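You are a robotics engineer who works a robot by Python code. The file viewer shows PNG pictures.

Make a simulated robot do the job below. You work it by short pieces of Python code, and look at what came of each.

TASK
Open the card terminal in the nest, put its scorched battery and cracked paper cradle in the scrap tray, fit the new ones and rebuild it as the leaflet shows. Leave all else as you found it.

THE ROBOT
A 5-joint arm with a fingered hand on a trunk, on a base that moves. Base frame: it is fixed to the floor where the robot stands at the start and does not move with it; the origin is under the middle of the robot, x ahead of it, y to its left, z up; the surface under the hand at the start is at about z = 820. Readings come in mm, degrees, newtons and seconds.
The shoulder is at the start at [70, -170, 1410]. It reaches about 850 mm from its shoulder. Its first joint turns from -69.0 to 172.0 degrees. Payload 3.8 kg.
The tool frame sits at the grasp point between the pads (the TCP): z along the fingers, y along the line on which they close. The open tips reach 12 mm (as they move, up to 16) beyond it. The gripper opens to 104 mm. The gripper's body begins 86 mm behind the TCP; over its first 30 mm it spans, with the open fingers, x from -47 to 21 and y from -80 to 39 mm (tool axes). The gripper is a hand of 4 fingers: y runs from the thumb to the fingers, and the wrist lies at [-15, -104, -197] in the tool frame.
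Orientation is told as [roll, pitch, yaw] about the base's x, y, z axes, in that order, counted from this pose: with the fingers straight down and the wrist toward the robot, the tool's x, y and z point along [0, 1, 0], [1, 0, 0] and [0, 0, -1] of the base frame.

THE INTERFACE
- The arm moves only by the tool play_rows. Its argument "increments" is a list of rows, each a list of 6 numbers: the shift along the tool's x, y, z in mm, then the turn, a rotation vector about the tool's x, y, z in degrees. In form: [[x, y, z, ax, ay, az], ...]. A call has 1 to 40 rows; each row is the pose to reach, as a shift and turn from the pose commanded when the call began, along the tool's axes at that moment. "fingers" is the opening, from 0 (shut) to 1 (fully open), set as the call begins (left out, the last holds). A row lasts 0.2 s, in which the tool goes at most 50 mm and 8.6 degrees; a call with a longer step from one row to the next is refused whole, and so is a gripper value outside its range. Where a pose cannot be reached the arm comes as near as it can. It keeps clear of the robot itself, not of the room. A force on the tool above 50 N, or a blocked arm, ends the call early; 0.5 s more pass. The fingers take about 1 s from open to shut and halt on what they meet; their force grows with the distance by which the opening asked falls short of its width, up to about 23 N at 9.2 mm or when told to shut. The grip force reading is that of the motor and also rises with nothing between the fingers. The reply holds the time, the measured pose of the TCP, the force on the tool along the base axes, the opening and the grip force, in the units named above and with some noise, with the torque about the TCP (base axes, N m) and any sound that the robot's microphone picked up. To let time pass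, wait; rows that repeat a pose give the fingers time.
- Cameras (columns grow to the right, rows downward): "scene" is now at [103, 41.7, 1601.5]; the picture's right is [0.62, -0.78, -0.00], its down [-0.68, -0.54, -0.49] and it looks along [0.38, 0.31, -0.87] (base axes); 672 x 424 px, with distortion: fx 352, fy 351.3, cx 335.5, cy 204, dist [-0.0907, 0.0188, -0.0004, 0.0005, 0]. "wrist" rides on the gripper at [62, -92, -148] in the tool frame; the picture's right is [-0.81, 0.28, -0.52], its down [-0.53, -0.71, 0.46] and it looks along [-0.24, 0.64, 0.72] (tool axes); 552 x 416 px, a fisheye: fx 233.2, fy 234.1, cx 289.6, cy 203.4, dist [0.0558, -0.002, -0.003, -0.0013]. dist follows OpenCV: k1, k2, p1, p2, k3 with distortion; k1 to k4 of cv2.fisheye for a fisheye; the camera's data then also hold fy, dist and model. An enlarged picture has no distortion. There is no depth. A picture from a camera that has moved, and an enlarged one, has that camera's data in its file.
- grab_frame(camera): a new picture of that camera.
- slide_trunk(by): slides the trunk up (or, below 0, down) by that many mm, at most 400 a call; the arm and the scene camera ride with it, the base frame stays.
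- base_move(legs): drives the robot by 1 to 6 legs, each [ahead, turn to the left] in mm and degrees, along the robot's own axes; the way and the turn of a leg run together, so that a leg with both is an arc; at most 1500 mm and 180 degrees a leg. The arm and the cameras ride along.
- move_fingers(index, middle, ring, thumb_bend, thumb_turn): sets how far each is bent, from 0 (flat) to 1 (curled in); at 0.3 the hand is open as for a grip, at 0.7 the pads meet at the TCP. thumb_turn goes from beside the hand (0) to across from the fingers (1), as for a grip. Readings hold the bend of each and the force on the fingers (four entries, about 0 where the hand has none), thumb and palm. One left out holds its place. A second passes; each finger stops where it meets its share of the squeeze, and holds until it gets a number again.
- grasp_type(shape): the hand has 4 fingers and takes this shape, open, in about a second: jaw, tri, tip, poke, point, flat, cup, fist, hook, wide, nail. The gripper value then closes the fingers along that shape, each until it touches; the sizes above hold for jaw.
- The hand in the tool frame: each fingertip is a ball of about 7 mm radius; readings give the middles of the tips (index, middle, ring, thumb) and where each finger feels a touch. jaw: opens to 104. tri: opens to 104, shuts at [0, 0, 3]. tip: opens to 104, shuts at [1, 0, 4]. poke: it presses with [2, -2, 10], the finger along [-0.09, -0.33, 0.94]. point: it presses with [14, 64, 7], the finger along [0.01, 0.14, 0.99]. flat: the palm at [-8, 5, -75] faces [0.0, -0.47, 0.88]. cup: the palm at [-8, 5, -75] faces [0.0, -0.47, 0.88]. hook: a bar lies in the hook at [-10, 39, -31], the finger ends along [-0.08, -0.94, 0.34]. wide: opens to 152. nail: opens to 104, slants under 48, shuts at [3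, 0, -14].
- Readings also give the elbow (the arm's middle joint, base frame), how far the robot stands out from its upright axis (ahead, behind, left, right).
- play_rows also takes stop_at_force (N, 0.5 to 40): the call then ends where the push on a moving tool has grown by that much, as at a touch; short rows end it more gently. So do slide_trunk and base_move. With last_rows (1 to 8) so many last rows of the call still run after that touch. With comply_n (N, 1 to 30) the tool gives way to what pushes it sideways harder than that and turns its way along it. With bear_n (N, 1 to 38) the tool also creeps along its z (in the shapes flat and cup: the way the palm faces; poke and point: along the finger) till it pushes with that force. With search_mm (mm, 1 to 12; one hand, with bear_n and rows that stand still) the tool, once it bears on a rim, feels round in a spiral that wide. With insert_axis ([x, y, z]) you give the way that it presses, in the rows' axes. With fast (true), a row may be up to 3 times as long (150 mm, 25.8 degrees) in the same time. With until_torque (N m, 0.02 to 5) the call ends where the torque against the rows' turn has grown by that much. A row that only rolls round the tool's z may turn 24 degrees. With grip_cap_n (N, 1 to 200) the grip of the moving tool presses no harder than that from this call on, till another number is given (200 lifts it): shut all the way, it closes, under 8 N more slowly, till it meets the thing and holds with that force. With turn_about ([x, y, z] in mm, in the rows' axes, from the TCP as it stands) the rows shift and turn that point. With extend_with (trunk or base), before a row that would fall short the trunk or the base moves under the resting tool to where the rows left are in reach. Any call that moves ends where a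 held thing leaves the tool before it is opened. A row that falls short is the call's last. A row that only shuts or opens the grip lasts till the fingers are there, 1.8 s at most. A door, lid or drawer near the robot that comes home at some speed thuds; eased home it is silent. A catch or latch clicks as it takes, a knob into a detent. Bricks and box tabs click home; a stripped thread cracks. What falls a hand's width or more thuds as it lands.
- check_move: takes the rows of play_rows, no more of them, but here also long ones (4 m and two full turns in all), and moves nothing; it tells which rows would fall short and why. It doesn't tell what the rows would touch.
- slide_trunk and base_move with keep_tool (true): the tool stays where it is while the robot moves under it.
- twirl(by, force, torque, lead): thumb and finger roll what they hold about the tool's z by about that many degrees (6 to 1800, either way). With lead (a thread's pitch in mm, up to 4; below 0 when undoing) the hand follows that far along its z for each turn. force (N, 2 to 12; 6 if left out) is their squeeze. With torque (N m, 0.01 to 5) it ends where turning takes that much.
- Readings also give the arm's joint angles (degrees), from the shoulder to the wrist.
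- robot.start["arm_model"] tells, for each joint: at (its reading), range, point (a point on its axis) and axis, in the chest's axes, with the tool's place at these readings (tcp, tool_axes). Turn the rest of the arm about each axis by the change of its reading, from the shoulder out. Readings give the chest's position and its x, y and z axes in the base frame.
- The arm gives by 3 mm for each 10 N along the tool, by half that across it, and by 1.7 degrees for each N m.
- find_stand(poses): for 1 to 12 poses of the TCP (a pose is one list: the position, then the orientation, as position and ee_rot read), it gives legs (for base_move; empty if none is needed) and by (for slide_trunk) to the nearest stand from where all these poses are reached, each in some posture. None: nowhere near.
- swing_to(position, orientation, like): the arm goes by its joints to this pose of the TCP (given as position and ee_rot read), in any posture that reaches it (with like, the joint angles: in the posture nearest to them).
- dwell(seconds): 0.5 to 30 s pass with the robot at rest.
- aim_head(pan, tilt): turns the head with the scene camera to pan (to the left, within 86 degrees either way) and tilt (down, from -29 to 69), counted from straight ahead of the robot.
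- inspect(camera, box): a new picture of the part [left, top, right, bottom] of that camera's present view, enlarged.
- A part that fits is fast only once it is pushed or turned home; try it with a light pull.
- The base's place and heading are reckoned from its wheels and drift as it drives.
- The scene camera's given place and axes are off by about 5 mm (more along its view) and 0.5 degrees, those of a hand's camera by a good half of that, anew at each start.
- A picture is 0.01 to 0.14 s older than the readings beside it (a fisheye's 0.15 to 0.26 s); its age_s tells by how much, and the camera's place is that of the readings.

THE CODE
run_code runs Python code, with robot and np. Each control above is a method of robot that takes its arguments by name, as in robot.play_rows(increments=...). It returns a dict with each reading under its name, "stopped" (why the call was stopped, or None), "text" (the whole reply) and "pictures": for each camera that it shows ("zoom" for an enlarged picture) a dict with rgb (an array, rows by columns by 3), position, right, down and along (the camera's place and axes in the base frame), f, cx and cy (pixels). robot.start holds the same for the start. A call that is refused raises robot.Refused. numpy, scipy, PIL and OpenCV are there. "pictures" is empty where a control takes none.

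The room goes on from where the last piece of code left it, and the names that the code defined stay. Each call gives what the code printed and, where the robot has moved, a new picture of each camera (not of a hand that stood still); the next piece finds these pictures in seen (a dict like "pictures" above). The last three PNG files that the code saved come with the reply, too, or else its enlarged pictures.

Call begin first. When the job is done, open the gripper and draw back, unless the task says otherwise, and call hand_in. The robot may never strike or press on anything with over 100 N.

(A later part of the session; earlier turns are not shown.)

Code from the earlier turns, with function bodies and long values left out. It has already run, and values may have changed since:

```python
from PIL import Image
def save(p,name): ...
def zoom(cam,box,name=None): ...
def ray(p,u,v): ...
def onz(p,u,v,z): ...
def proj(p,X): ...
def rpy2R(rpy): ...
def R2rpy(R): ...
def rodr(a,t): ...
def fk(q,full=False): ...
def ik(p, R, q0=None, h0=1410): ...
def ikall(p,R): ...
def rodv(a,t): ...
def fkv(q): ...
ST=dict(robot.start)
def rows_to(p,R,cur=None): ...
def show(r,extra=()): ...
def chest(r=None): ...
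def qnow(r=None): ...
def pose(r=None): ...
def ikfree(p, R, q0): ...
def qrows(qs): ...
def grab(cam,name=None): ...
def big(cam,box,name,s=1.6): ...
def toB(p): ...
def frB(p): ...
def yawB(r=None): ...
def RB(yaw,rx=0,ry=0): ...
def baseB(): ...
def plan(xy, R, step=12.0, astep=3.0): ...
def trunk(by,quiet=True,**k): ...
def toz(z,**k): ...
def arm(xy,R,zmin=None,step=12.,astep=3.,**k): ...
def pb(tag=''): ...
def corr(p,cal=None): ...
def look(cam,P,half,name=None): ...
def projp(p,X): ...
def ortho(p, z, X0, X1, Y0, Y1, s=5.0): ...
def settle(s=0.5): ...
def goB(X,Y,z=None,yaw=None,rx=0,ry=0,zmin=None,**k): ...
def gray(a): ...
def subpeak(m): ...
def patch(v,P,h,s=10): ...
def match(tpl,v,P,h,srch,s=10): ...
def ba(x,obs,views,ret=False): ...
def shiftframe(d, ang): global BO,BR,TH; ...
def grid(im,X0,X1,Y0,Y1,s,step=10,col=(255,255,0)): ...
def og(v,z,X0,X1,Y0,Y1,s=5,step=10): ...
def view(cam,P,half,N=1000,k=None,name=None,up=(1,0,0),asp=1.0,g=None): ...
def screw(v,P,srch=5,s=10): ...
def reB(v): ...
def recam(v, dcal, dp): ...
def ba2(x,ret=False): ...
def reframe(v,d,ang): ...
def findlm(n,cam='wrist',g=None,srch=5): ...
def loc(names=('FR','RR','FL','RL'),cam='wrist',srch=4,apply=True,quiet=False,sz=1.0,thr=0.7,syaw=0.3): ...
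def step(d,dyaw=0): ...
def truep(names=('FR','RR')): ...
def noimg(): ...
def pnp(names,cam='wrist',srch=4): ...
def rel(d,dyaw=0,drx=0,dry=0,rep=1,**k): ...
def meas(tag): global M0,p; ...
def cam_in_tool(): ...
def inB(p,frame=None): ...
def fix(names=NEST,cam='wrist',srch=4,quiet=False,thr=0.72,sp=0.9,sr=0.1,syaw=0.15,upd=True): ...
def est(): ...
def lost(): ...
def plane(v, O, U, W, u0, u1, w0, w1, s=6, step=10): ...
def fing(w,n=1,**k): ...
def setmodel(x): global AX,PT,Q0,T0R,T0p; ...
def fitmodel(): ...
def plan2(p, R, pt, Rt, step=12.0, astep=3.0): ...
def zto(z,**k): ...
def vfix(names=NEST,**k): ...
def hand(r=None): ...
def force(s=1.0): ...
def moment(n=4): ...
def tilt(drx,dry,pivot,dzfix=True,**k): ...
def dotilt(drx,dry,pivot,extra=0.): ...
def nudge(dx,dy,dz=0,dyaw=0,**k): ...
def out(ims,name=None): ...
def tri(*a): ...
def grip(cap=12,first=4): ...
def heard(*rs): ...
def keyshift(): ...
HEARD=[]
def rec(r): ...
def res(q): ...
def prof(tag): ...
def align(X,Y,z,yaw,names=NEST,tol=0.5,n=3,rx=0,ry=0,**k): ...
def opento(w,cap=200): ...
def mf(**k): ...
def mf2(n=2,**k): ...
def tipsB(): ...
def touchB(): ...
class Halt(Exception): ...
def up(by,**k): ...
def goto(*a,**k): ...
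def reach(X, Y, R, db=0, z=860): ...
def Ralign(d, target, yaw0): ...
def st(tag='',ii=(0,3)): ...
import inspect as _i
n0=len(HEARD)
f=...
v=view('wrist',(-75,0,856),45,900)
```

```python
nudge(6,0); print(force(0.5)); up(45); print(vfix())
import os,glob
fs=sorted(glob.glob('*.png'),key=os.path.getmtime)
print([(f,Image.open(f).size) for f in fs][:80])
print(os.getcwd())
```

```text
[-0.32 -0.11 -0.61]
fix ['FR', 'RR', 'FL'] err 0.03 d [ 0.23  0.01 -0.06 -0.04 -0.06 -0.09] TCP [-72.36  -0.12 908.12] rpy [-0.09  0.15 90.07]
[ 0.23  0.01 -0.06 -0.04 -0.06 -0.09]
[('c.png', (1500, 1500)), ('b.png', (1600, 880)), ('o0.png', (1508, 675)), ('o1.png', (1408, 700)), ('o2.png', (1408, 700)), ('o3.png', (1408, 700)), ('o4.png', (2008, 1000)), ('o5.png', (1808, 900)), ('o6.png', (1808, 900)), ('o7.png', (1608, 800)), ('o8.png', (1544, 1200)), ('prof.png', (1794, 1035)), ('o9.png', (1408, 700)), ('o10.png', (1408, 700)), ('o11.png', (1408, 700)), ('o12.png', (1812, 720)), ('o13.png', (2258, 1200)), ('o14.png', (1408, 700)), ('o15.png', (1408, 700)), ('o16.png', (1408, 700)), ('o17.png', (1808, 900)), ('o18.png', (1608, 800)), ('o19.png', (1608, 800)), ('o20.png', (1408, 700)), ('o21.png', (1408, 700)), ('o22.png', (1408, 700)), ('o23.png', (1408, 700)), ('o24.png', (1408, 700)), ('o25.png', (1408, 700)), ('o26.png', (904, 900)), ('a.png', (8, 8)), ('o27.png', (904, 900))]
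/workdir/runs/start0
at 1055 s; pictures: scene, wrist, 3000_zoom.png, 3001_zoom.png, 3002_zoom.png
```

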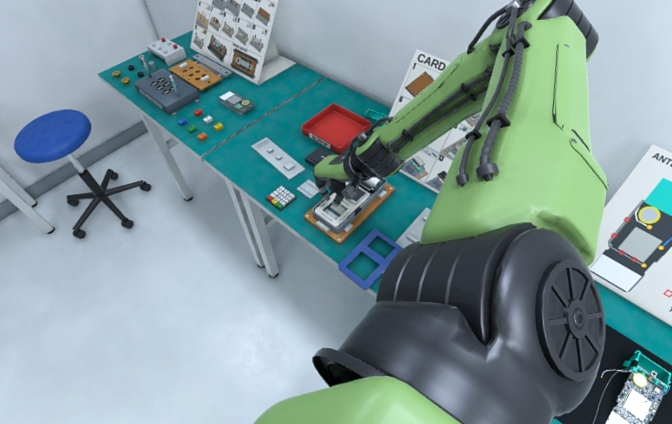

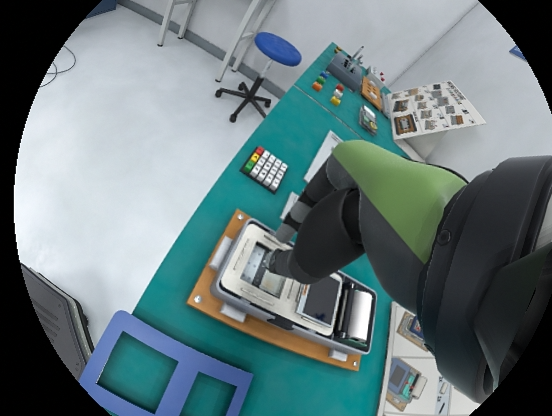

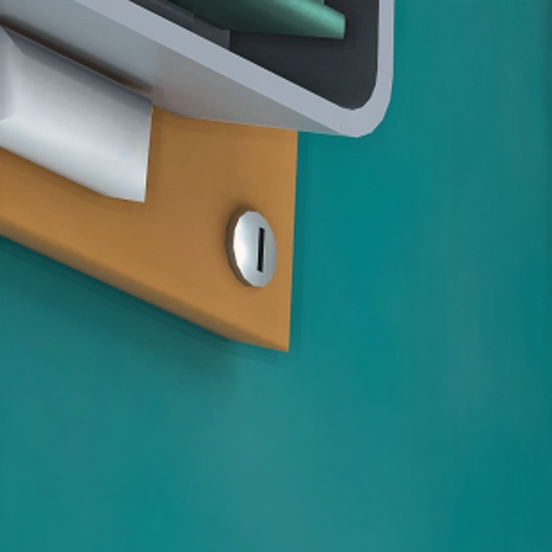

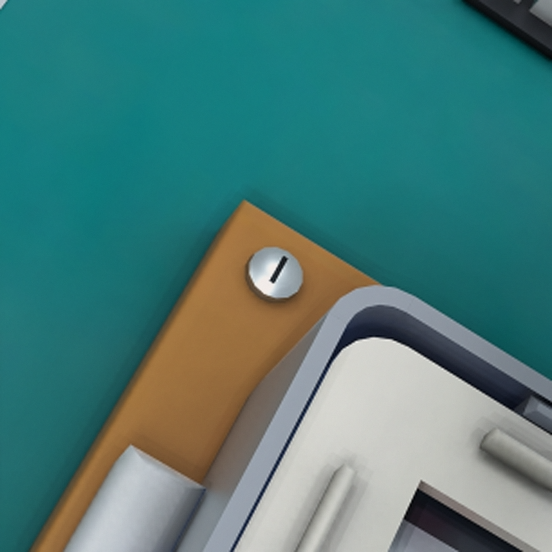

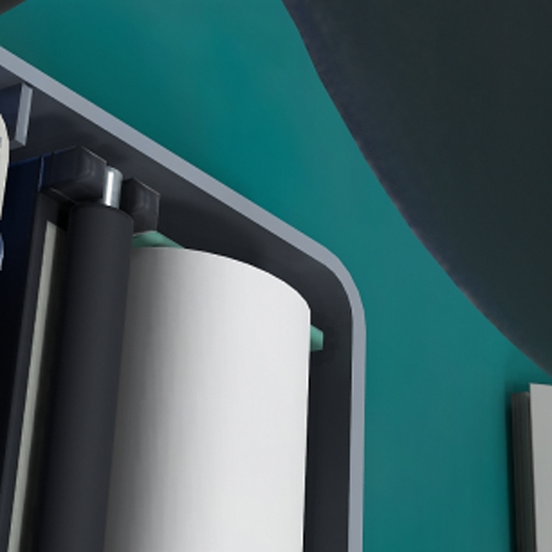

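View /workdir/runs/start0/c.png

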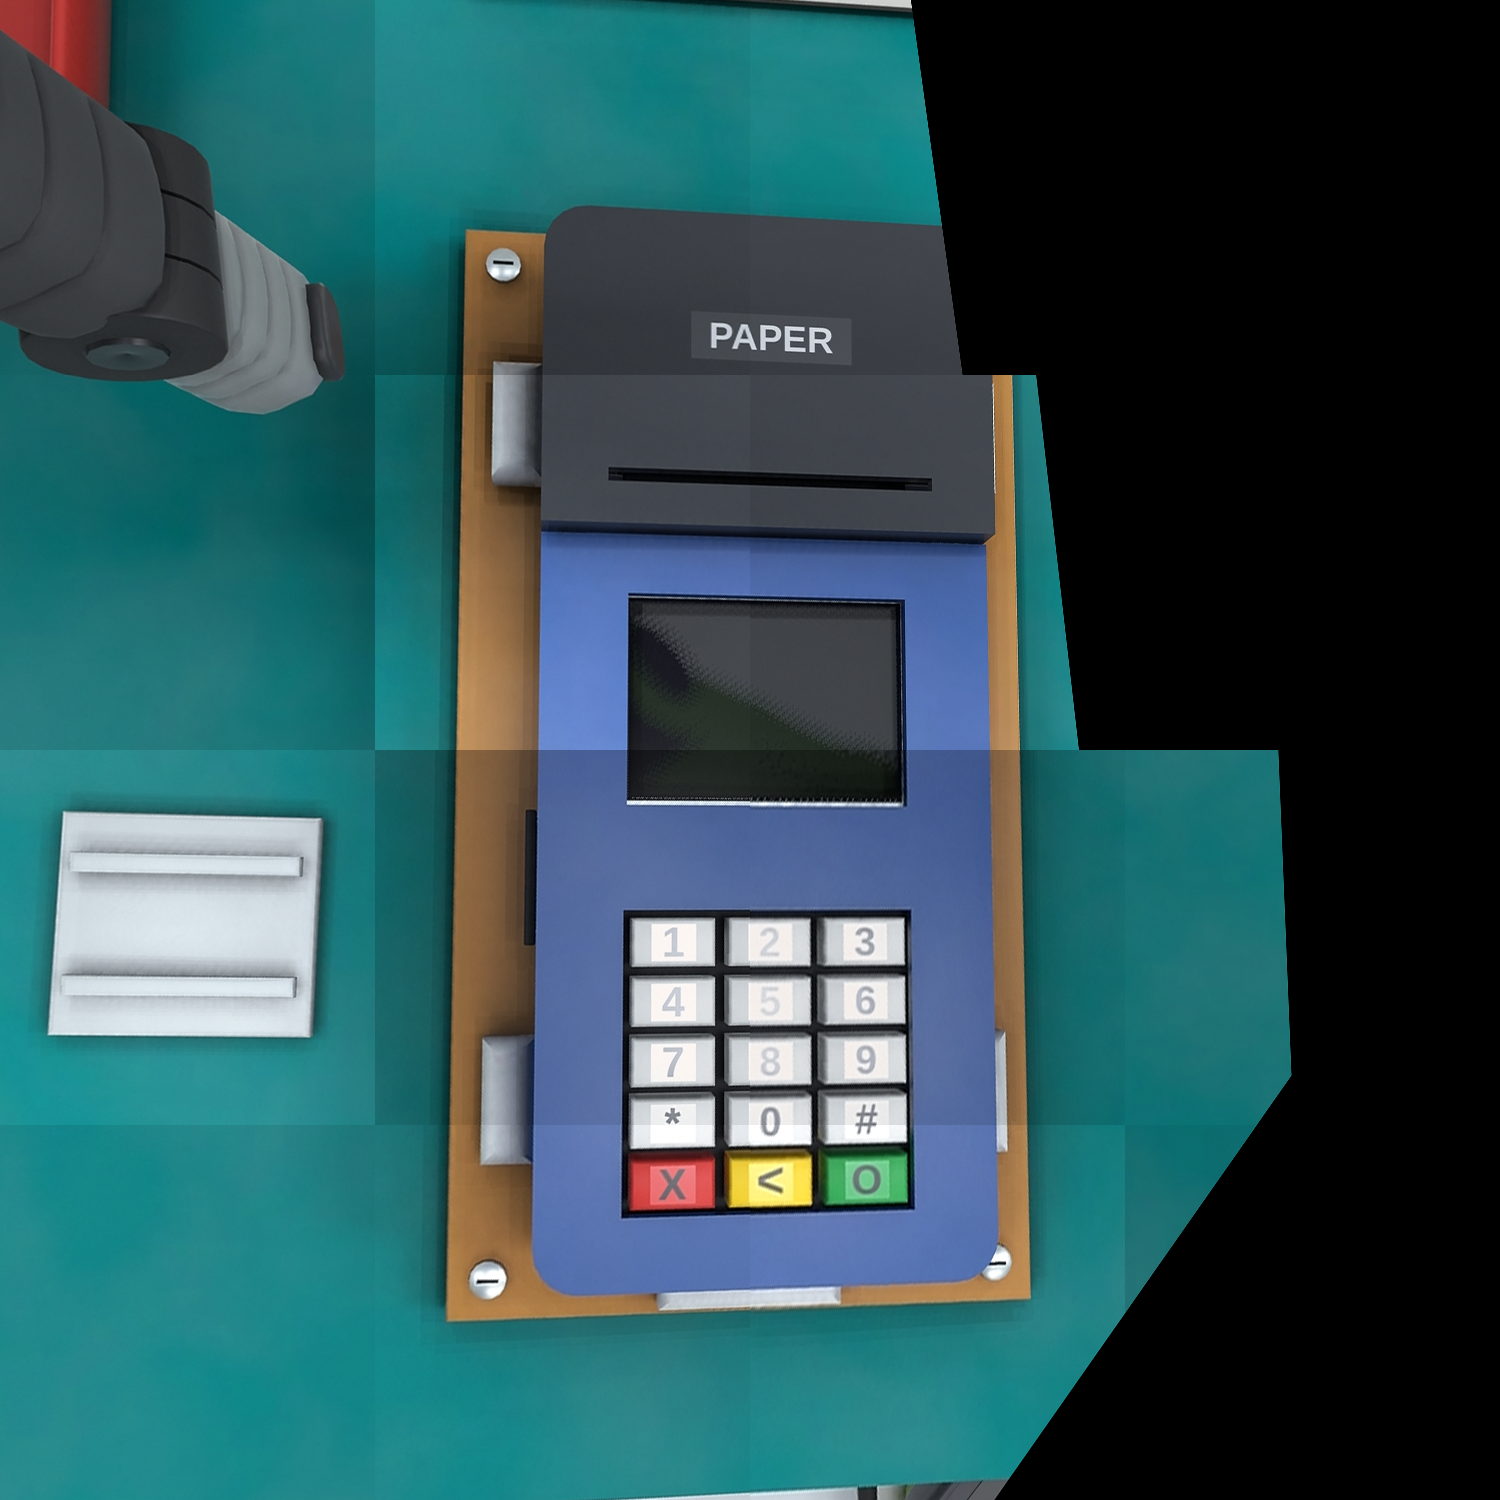

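View /workdir/runs/start0/o13.png

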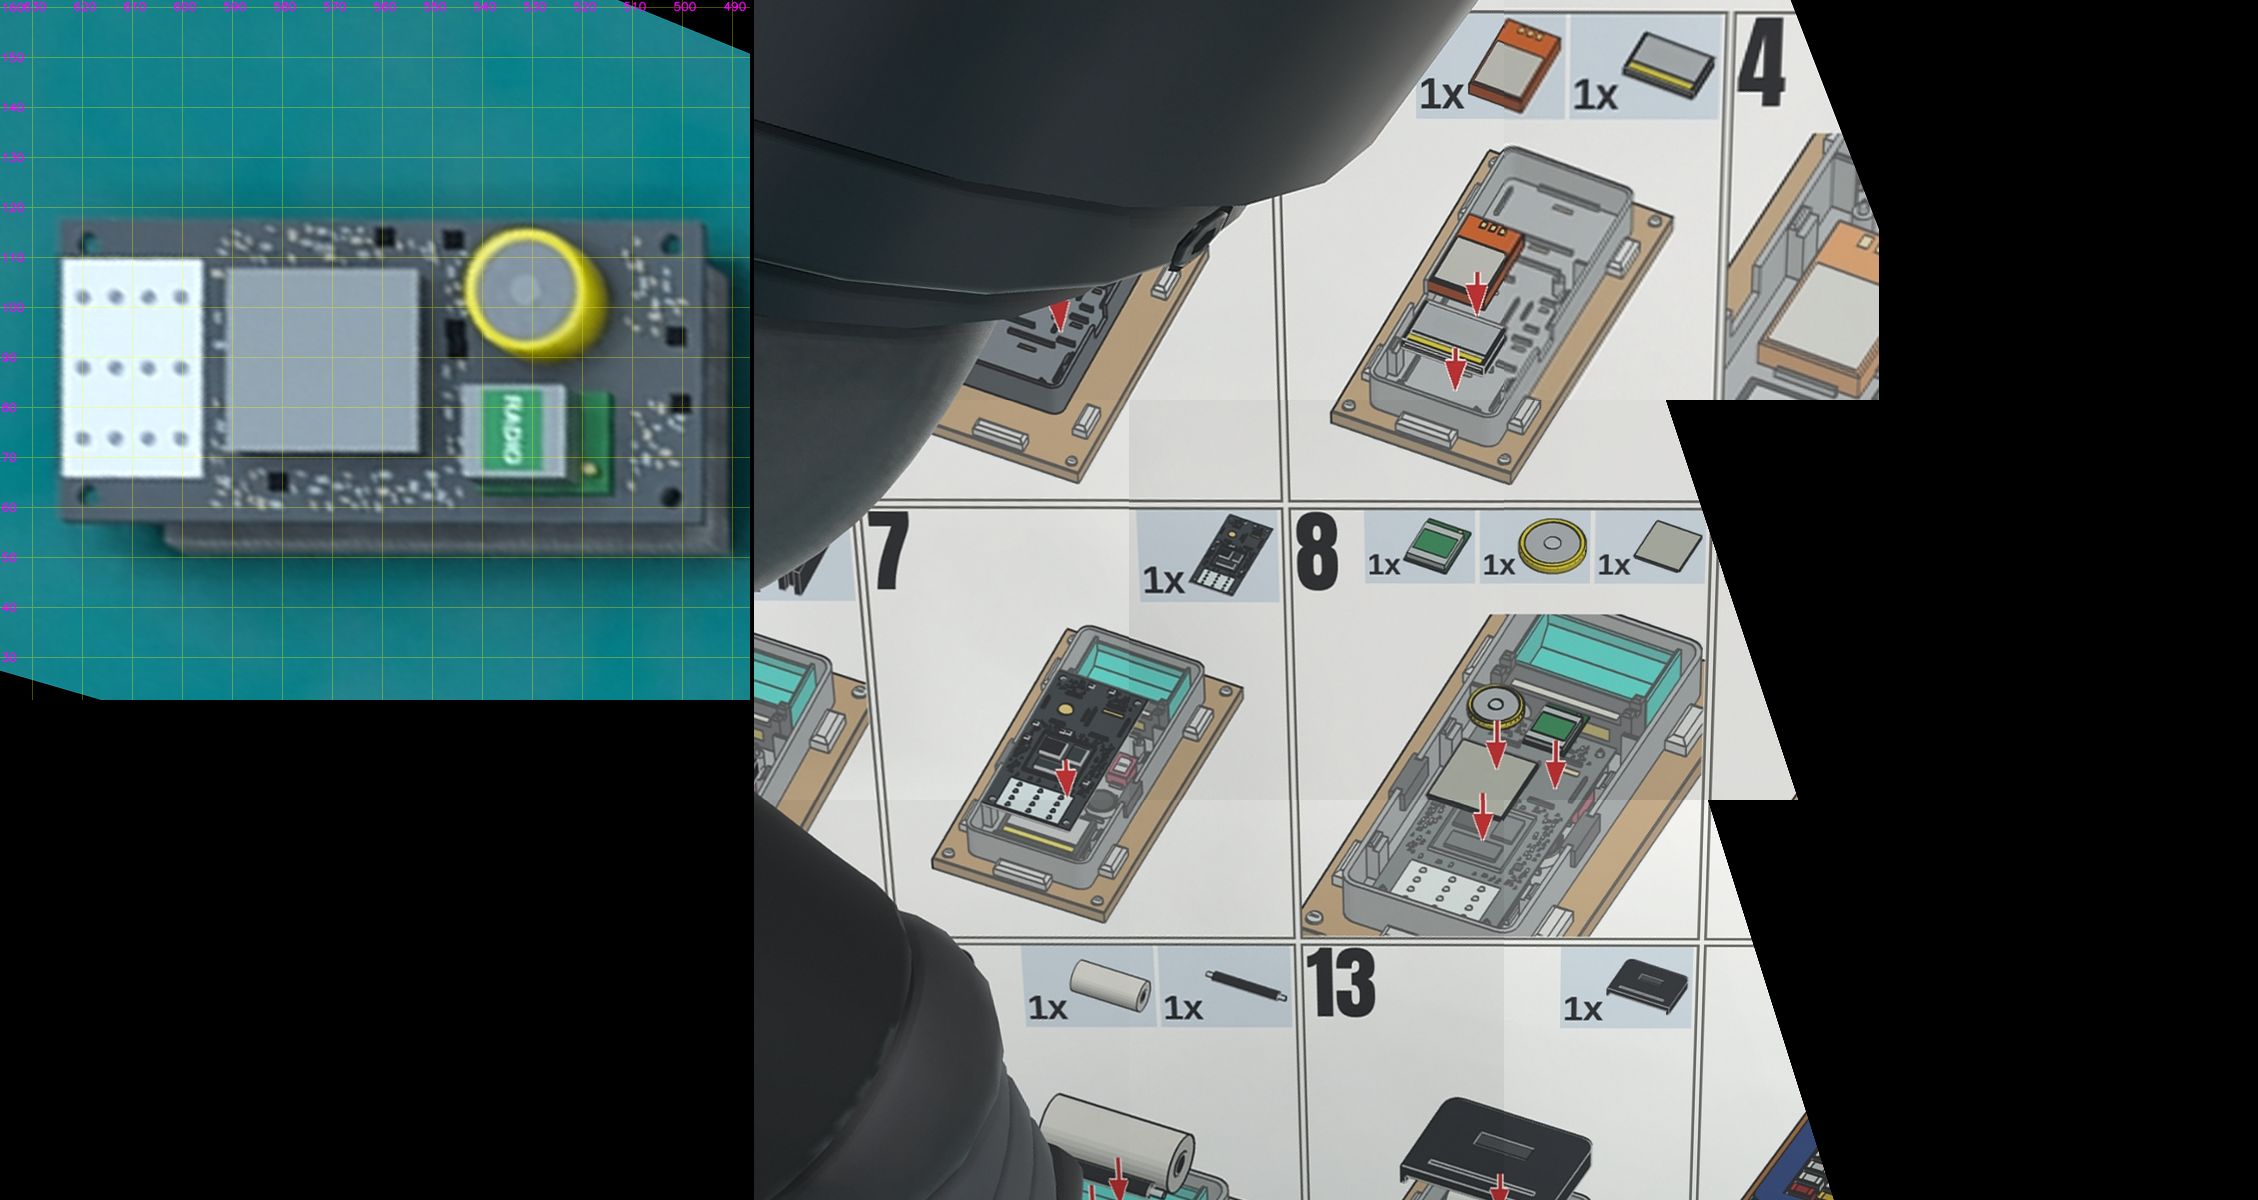

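```python
zto(960)
for yw in (70,60,50,40):
    print(yw,reach(-60,-60,rpy2R([0,0,yw])),reach(-100,-120,rpy2R([0,0,yw])),reach(-100,-200,rpy2R([0,0,yw])))
goto(-70,-100,None,70,zmin=945)
settle()
v=view('wrist',(200,-130,950),260,1500,up=(0,0,1),asp=0.8); out([v['rgb']])
```

```text
70 (array([-56.,  91., 114., -38., 110.]), 1303, True) (array([-48.,  62., 117., -43.,  80.]), 1350, True) (array([-15.,  21.,  39.,   9.,  34.]), 1630, True)
60 (array([-62., 101., 117., -46., 129.]), 1297, True) (array([-49.,  67., 124., -54.,  93.]), 1324, True) (array([ 20.,  20., -34.,  45.,  31.]), 1606, False)
50 (array([-75., 118., 115., -53., 158.]), 1317, False) (array([-64.,  96., 131., -65., 133.]), 1286, True) (array([-55.,  61., 124., -59.,  97.]), 1356, False)
40 (array([-99., 139.,  99., -52., 193.]), 1405, False) (array([-37.,  49., 122., -72.,  88.]), 1343, True) (array([-65.,  80., 136., -75., 127.]), 1299, False)
o28.png
at 1062 s; pictures: scene, wrist, o28.png
```

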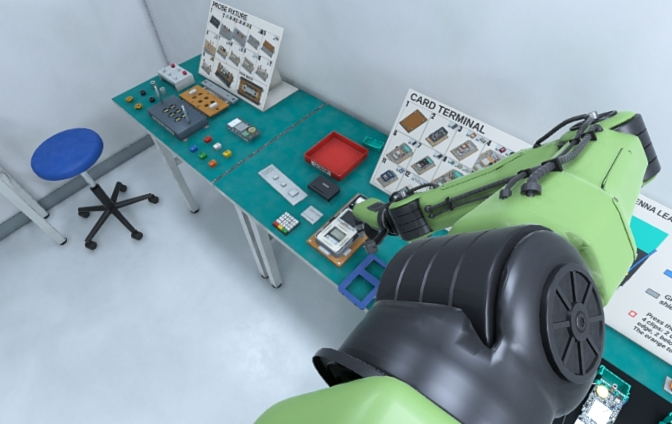

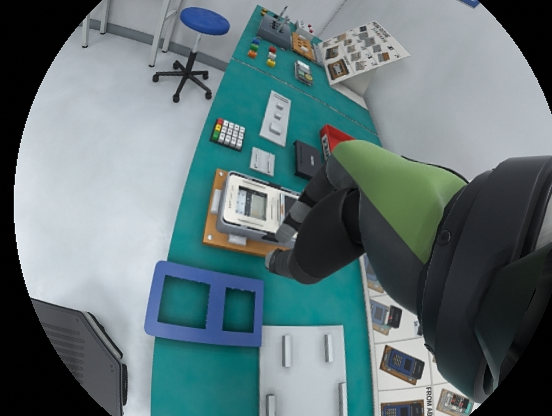

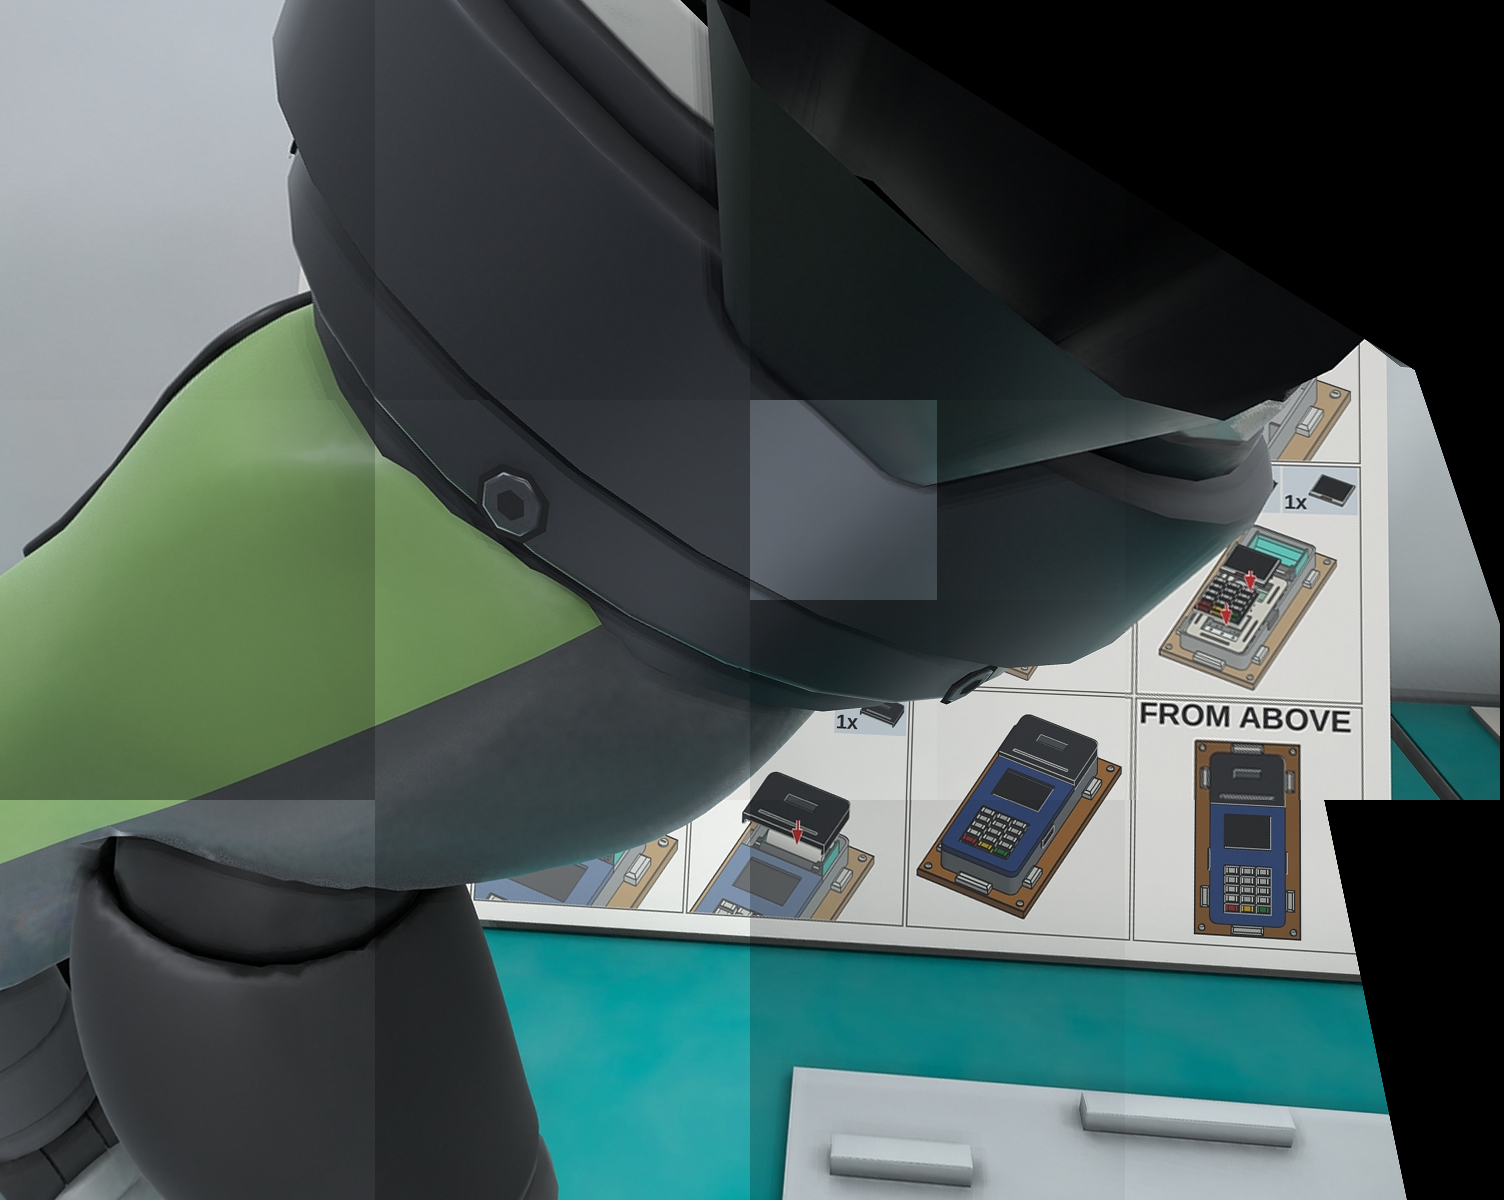

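```python
print(ST['chest position']); up(min(110,1485-ST['chest position'][2])); settle()
ims=[view('wrist',(205,-225,955),55,620,up=(0,0,1),asp=1.15)['rgb'],view('wrist',(205,-303,955),55,620,up=(0,0,1),asp=1.15)['rgb'],view('wrist',(235,-303,1050),55,620,up=(0,0,1),asp=1.15)['rgb']]
out(ims)
out([view('scene',(205,-20,965),90,900,up=(0,0,1))['rgb'],view('wrist',(0,0,856),115,900)['rgb']])
```

```text
[107.8, -305.0, 1434.4]
o29.png
o30.png
at 1063 s; pictures: scene, wrist, o29.png, o30.png
```

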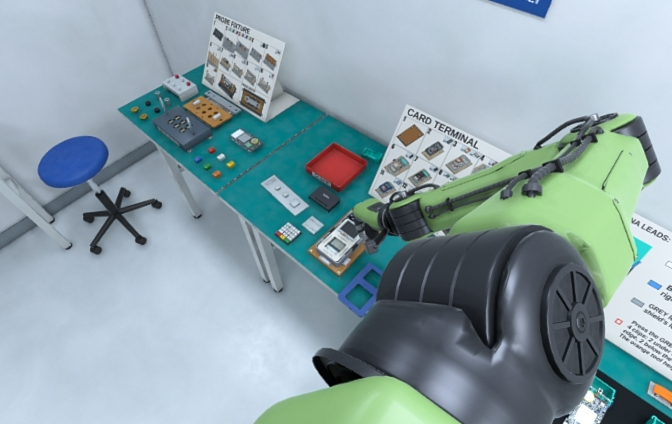

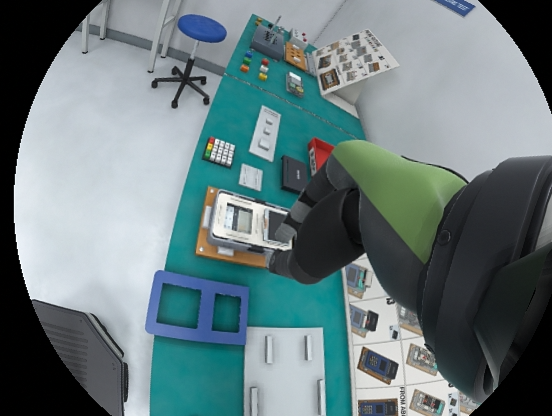

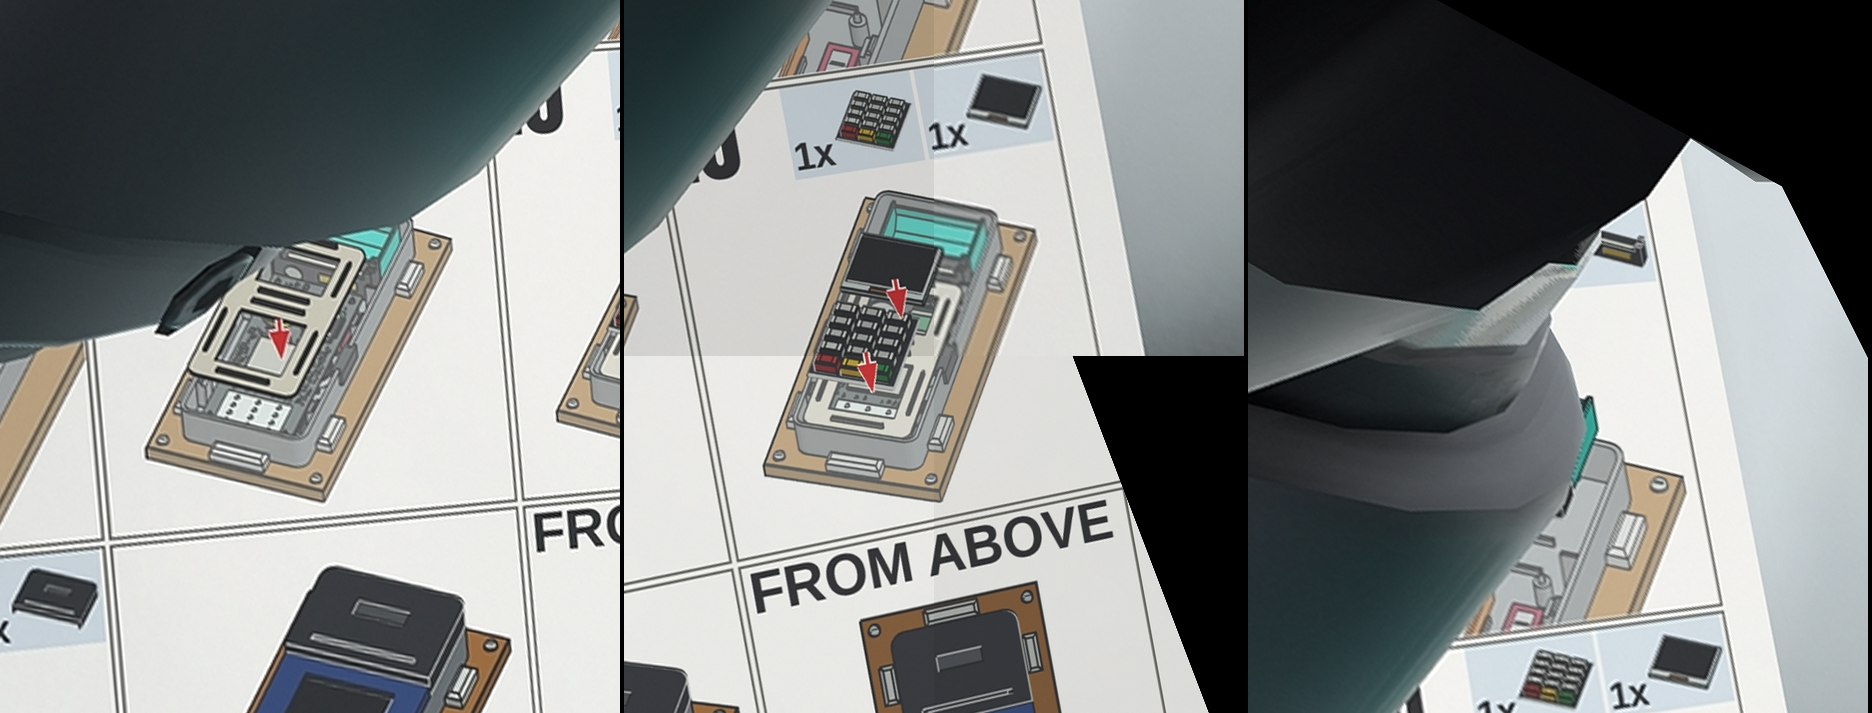

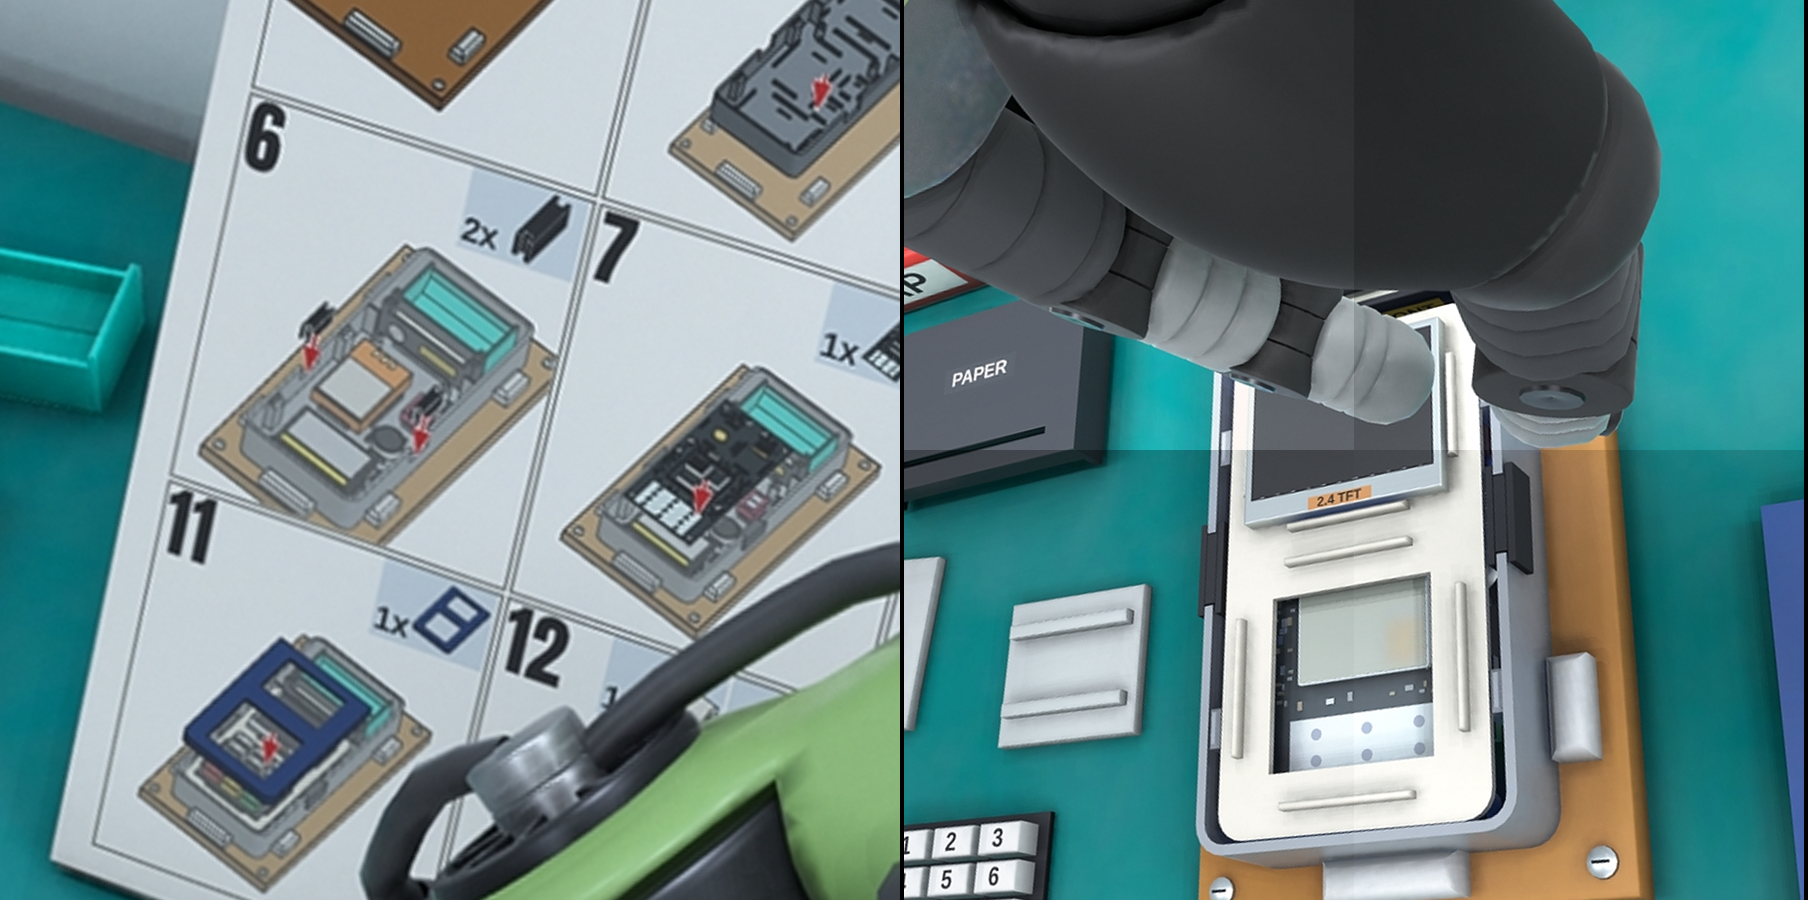

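```python
goto(-23,0,None,90,zmin=940); zto(900); opento(100)
print(ST['fingertips'],ST['width'])
align(-23,0,885,90)
for ry in (-35,-25,-15,0,15,25,35):
    print(ry,reach(-25,-41,rpy2R([0,ry,90])),reach(-25,41,rpy2R([0,ry,90])),(rpy2R([0,ry,90])@[0,1,0]).round(2))
v=view('wrist',(-25,0,852),62,900); out([v['rgb'],view('wrist',(-25,-42,850),22,900,up=(0,0,1))['rgb']])
```

```text
[[0.2, 56.9, 3.5], [-9.5, -4.2, -47.2], [-25.8, -6.9, -55.1], [0.3, -58.4, 2.1]] 93.1
aligned [-22.91   0.32 885.81] [-0.07 -0.06 90.02] tries 1
-35 (array([-14.,  35.,  45.,  40.,  35.]), 1461, True) (array([-15.,  42.,  66.,  20.,  43.]), 1382, True) [0.   0.82 0.57]
-25 (array([-25.,  43.,  70.,  17.,  44.]), 1425, True) (array([-27.,  59.,  89.,  -2.,  61.]), 1305, True) [0.   0.91 0.42]
-15 (array([-37.,  60.,  89.,  -2.,  61.]), 1362, True) (array([-38.,  82.,  98., -11.,  84.]), 1253, True) [0.   0.97 0.26]
0 (array([-53.,  89.,  99., -11.,  92.]), 1311, True) (array([-54., 107.,  95.,  -7., 109.]), 1251, True) [0. 1. 0.]
15 (array([-69., 112.,  93.,  -4., 115.]), 1321, False) (array([-69., 124.,  84.,   5., 127.]), 1283, False) [ 0.    0.97 -0.26]
25 (array([-78., 124.,  85.,   5., 127.]), 1342, False) (array([-79., 133.,  72.,  17., 136.]), 1307, False) [ 0.    0.91 -0.42]
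35 (array([-88., 133.,  73.,  17., 136.]), 1363, False) (array([-88., 139.,  58.,  32., 142.]), 1323, False) [ 0.    0.82 -0.57]
o31.png
at 1078 s; pictures: scene, wrist, o31.png
```

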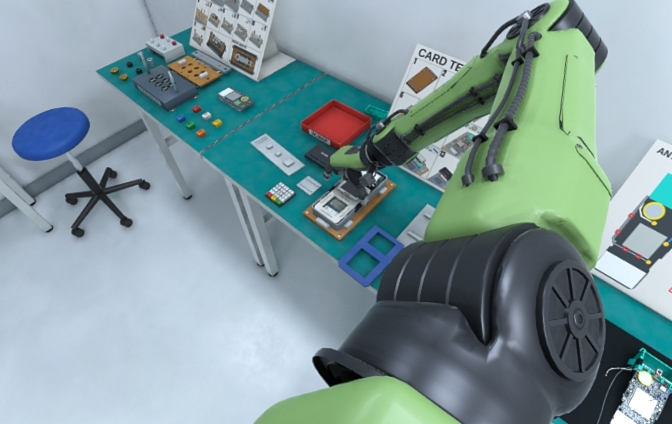

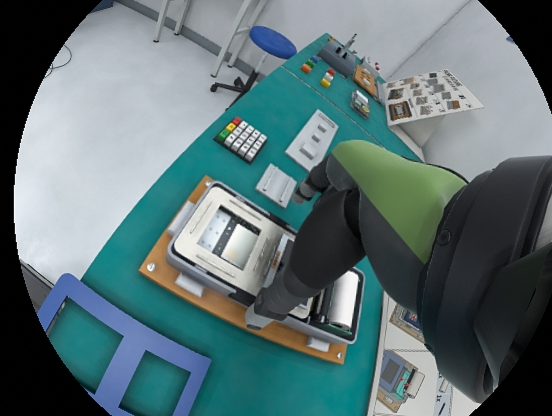

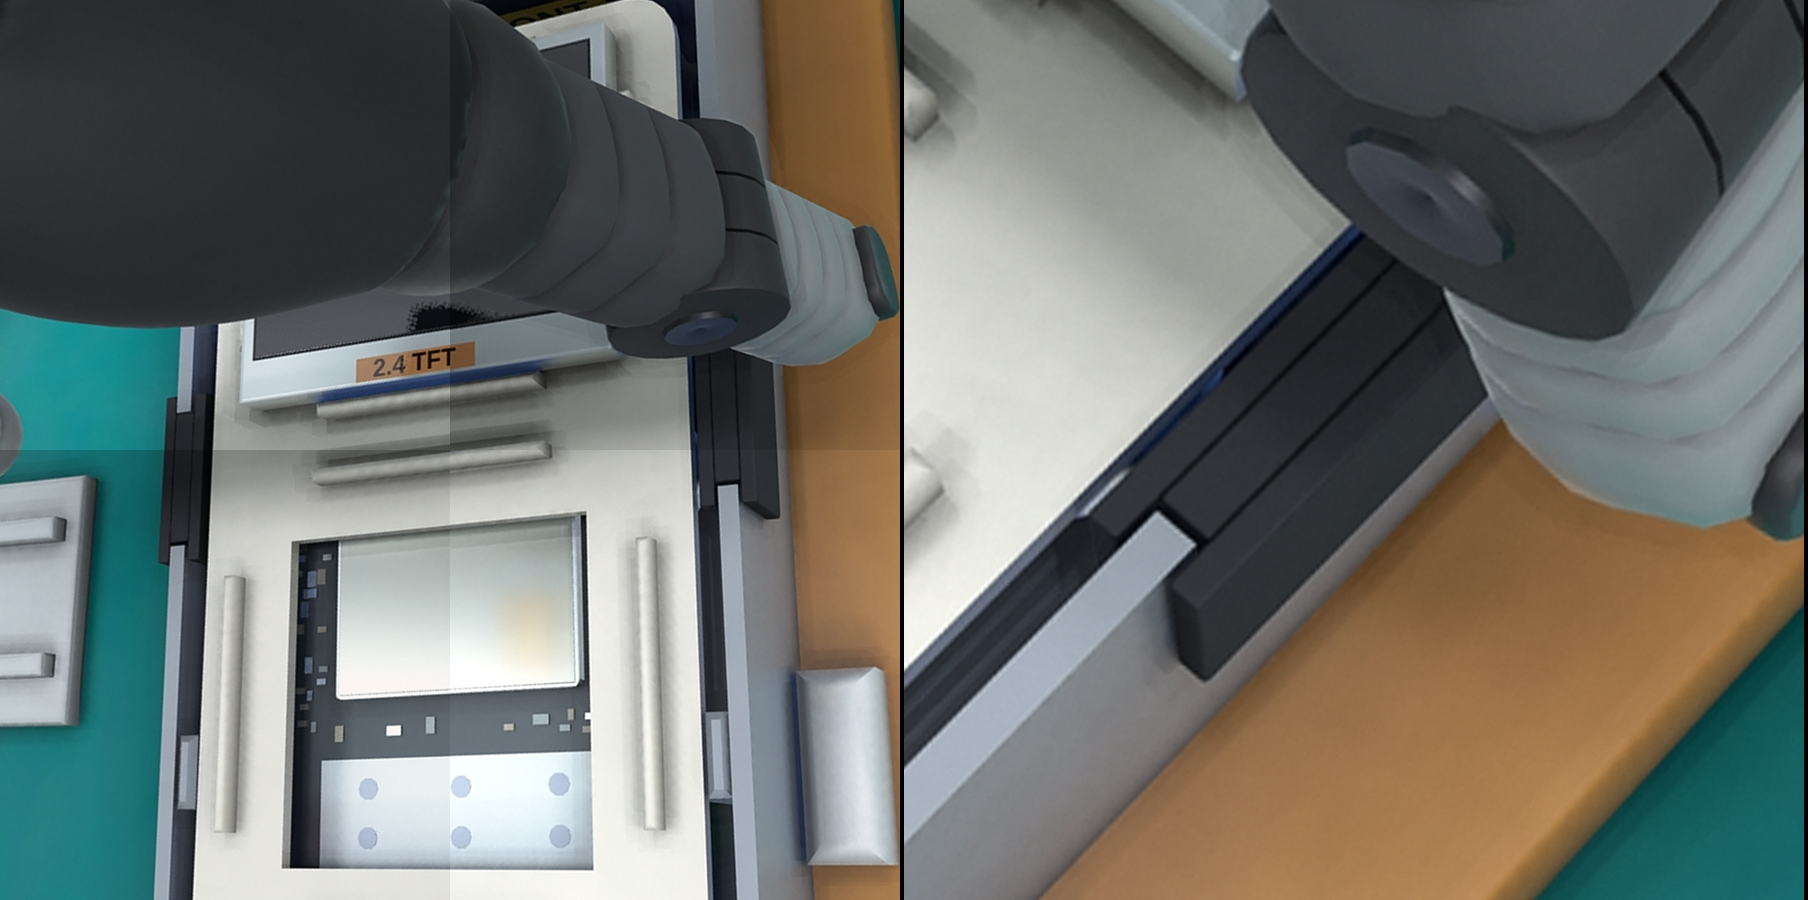

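```python
goto(-25.3,0,None,90); zto(856,stop_at_force=3); print(est()[0],force(0.5)); n0=len(HEARD)
f=grip(3,3)
for i in range(3):
    up(2); st('up%d'%i)
vfix()
out([view('wrist',(-25,0,852),55,900)['rgb'],view('wrist',(-25,-42,850),22,900,up=(0,0,1))['rgb']])
out([view('scene',(-25,-20,850),50,700,up=(0,0,1))['rgb']])
```

```text
[-25.3   0.  856. ] [-0.17  0.5   0.17]
w 86.4 ff 2.8 [3.3, 0.0, 0.1, 0.0, 2.3, 0.0] tips [[0.0, 47.5, 5.0], [-8.4, -2.9, -53.3], [-25.5, -5.8, -60.4], [0.7, -50.9, 3.5]] F [-0.5, 0.8, 0.1] M [0.0, 0.02, 0.0]
touch [[0.1, 43.1, 1.7], None, None, [0.7, -44.9, 0.4]] F [-0.21  1.21  0.01]
up0 [-0.05  0.7  -2.06] [3.3, 2.6] [-25.3  47.5 853.  -26.  -50.9 854.5] [array([-25.3,  43.2, 855.2]), array([-25.6, -45. , 856.1])]
up1 [-0.2   0.13 -2.47] [2.7, 2.6] [-25.3  47.5 855.  -26.  -50.9 856.5] [array([-24.7,  42.6, 857.4]), array([-25.4, -44.3, 857.3])]
up2 [ 0.26  0.68 -1.91] [3.1, 2.4] [-25.3  47.5 857.  -26.  -50.9 858.5] [array([-25.4,  43.8, 858.8]), array([-24.9, -44.7, 859.4])]
fix ['FR', 'RR', 'FL'] err 0.03 d [ 0.41  0.29 -0.17 -0.04 -0.08  0.06] TCP [-25.5   -0.09 861.65] rpy [-0.03  0.04 90.01]
o32.png
o33.png
at 1096 s; pictures: scene, wrist, o32.png, o33.png
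```

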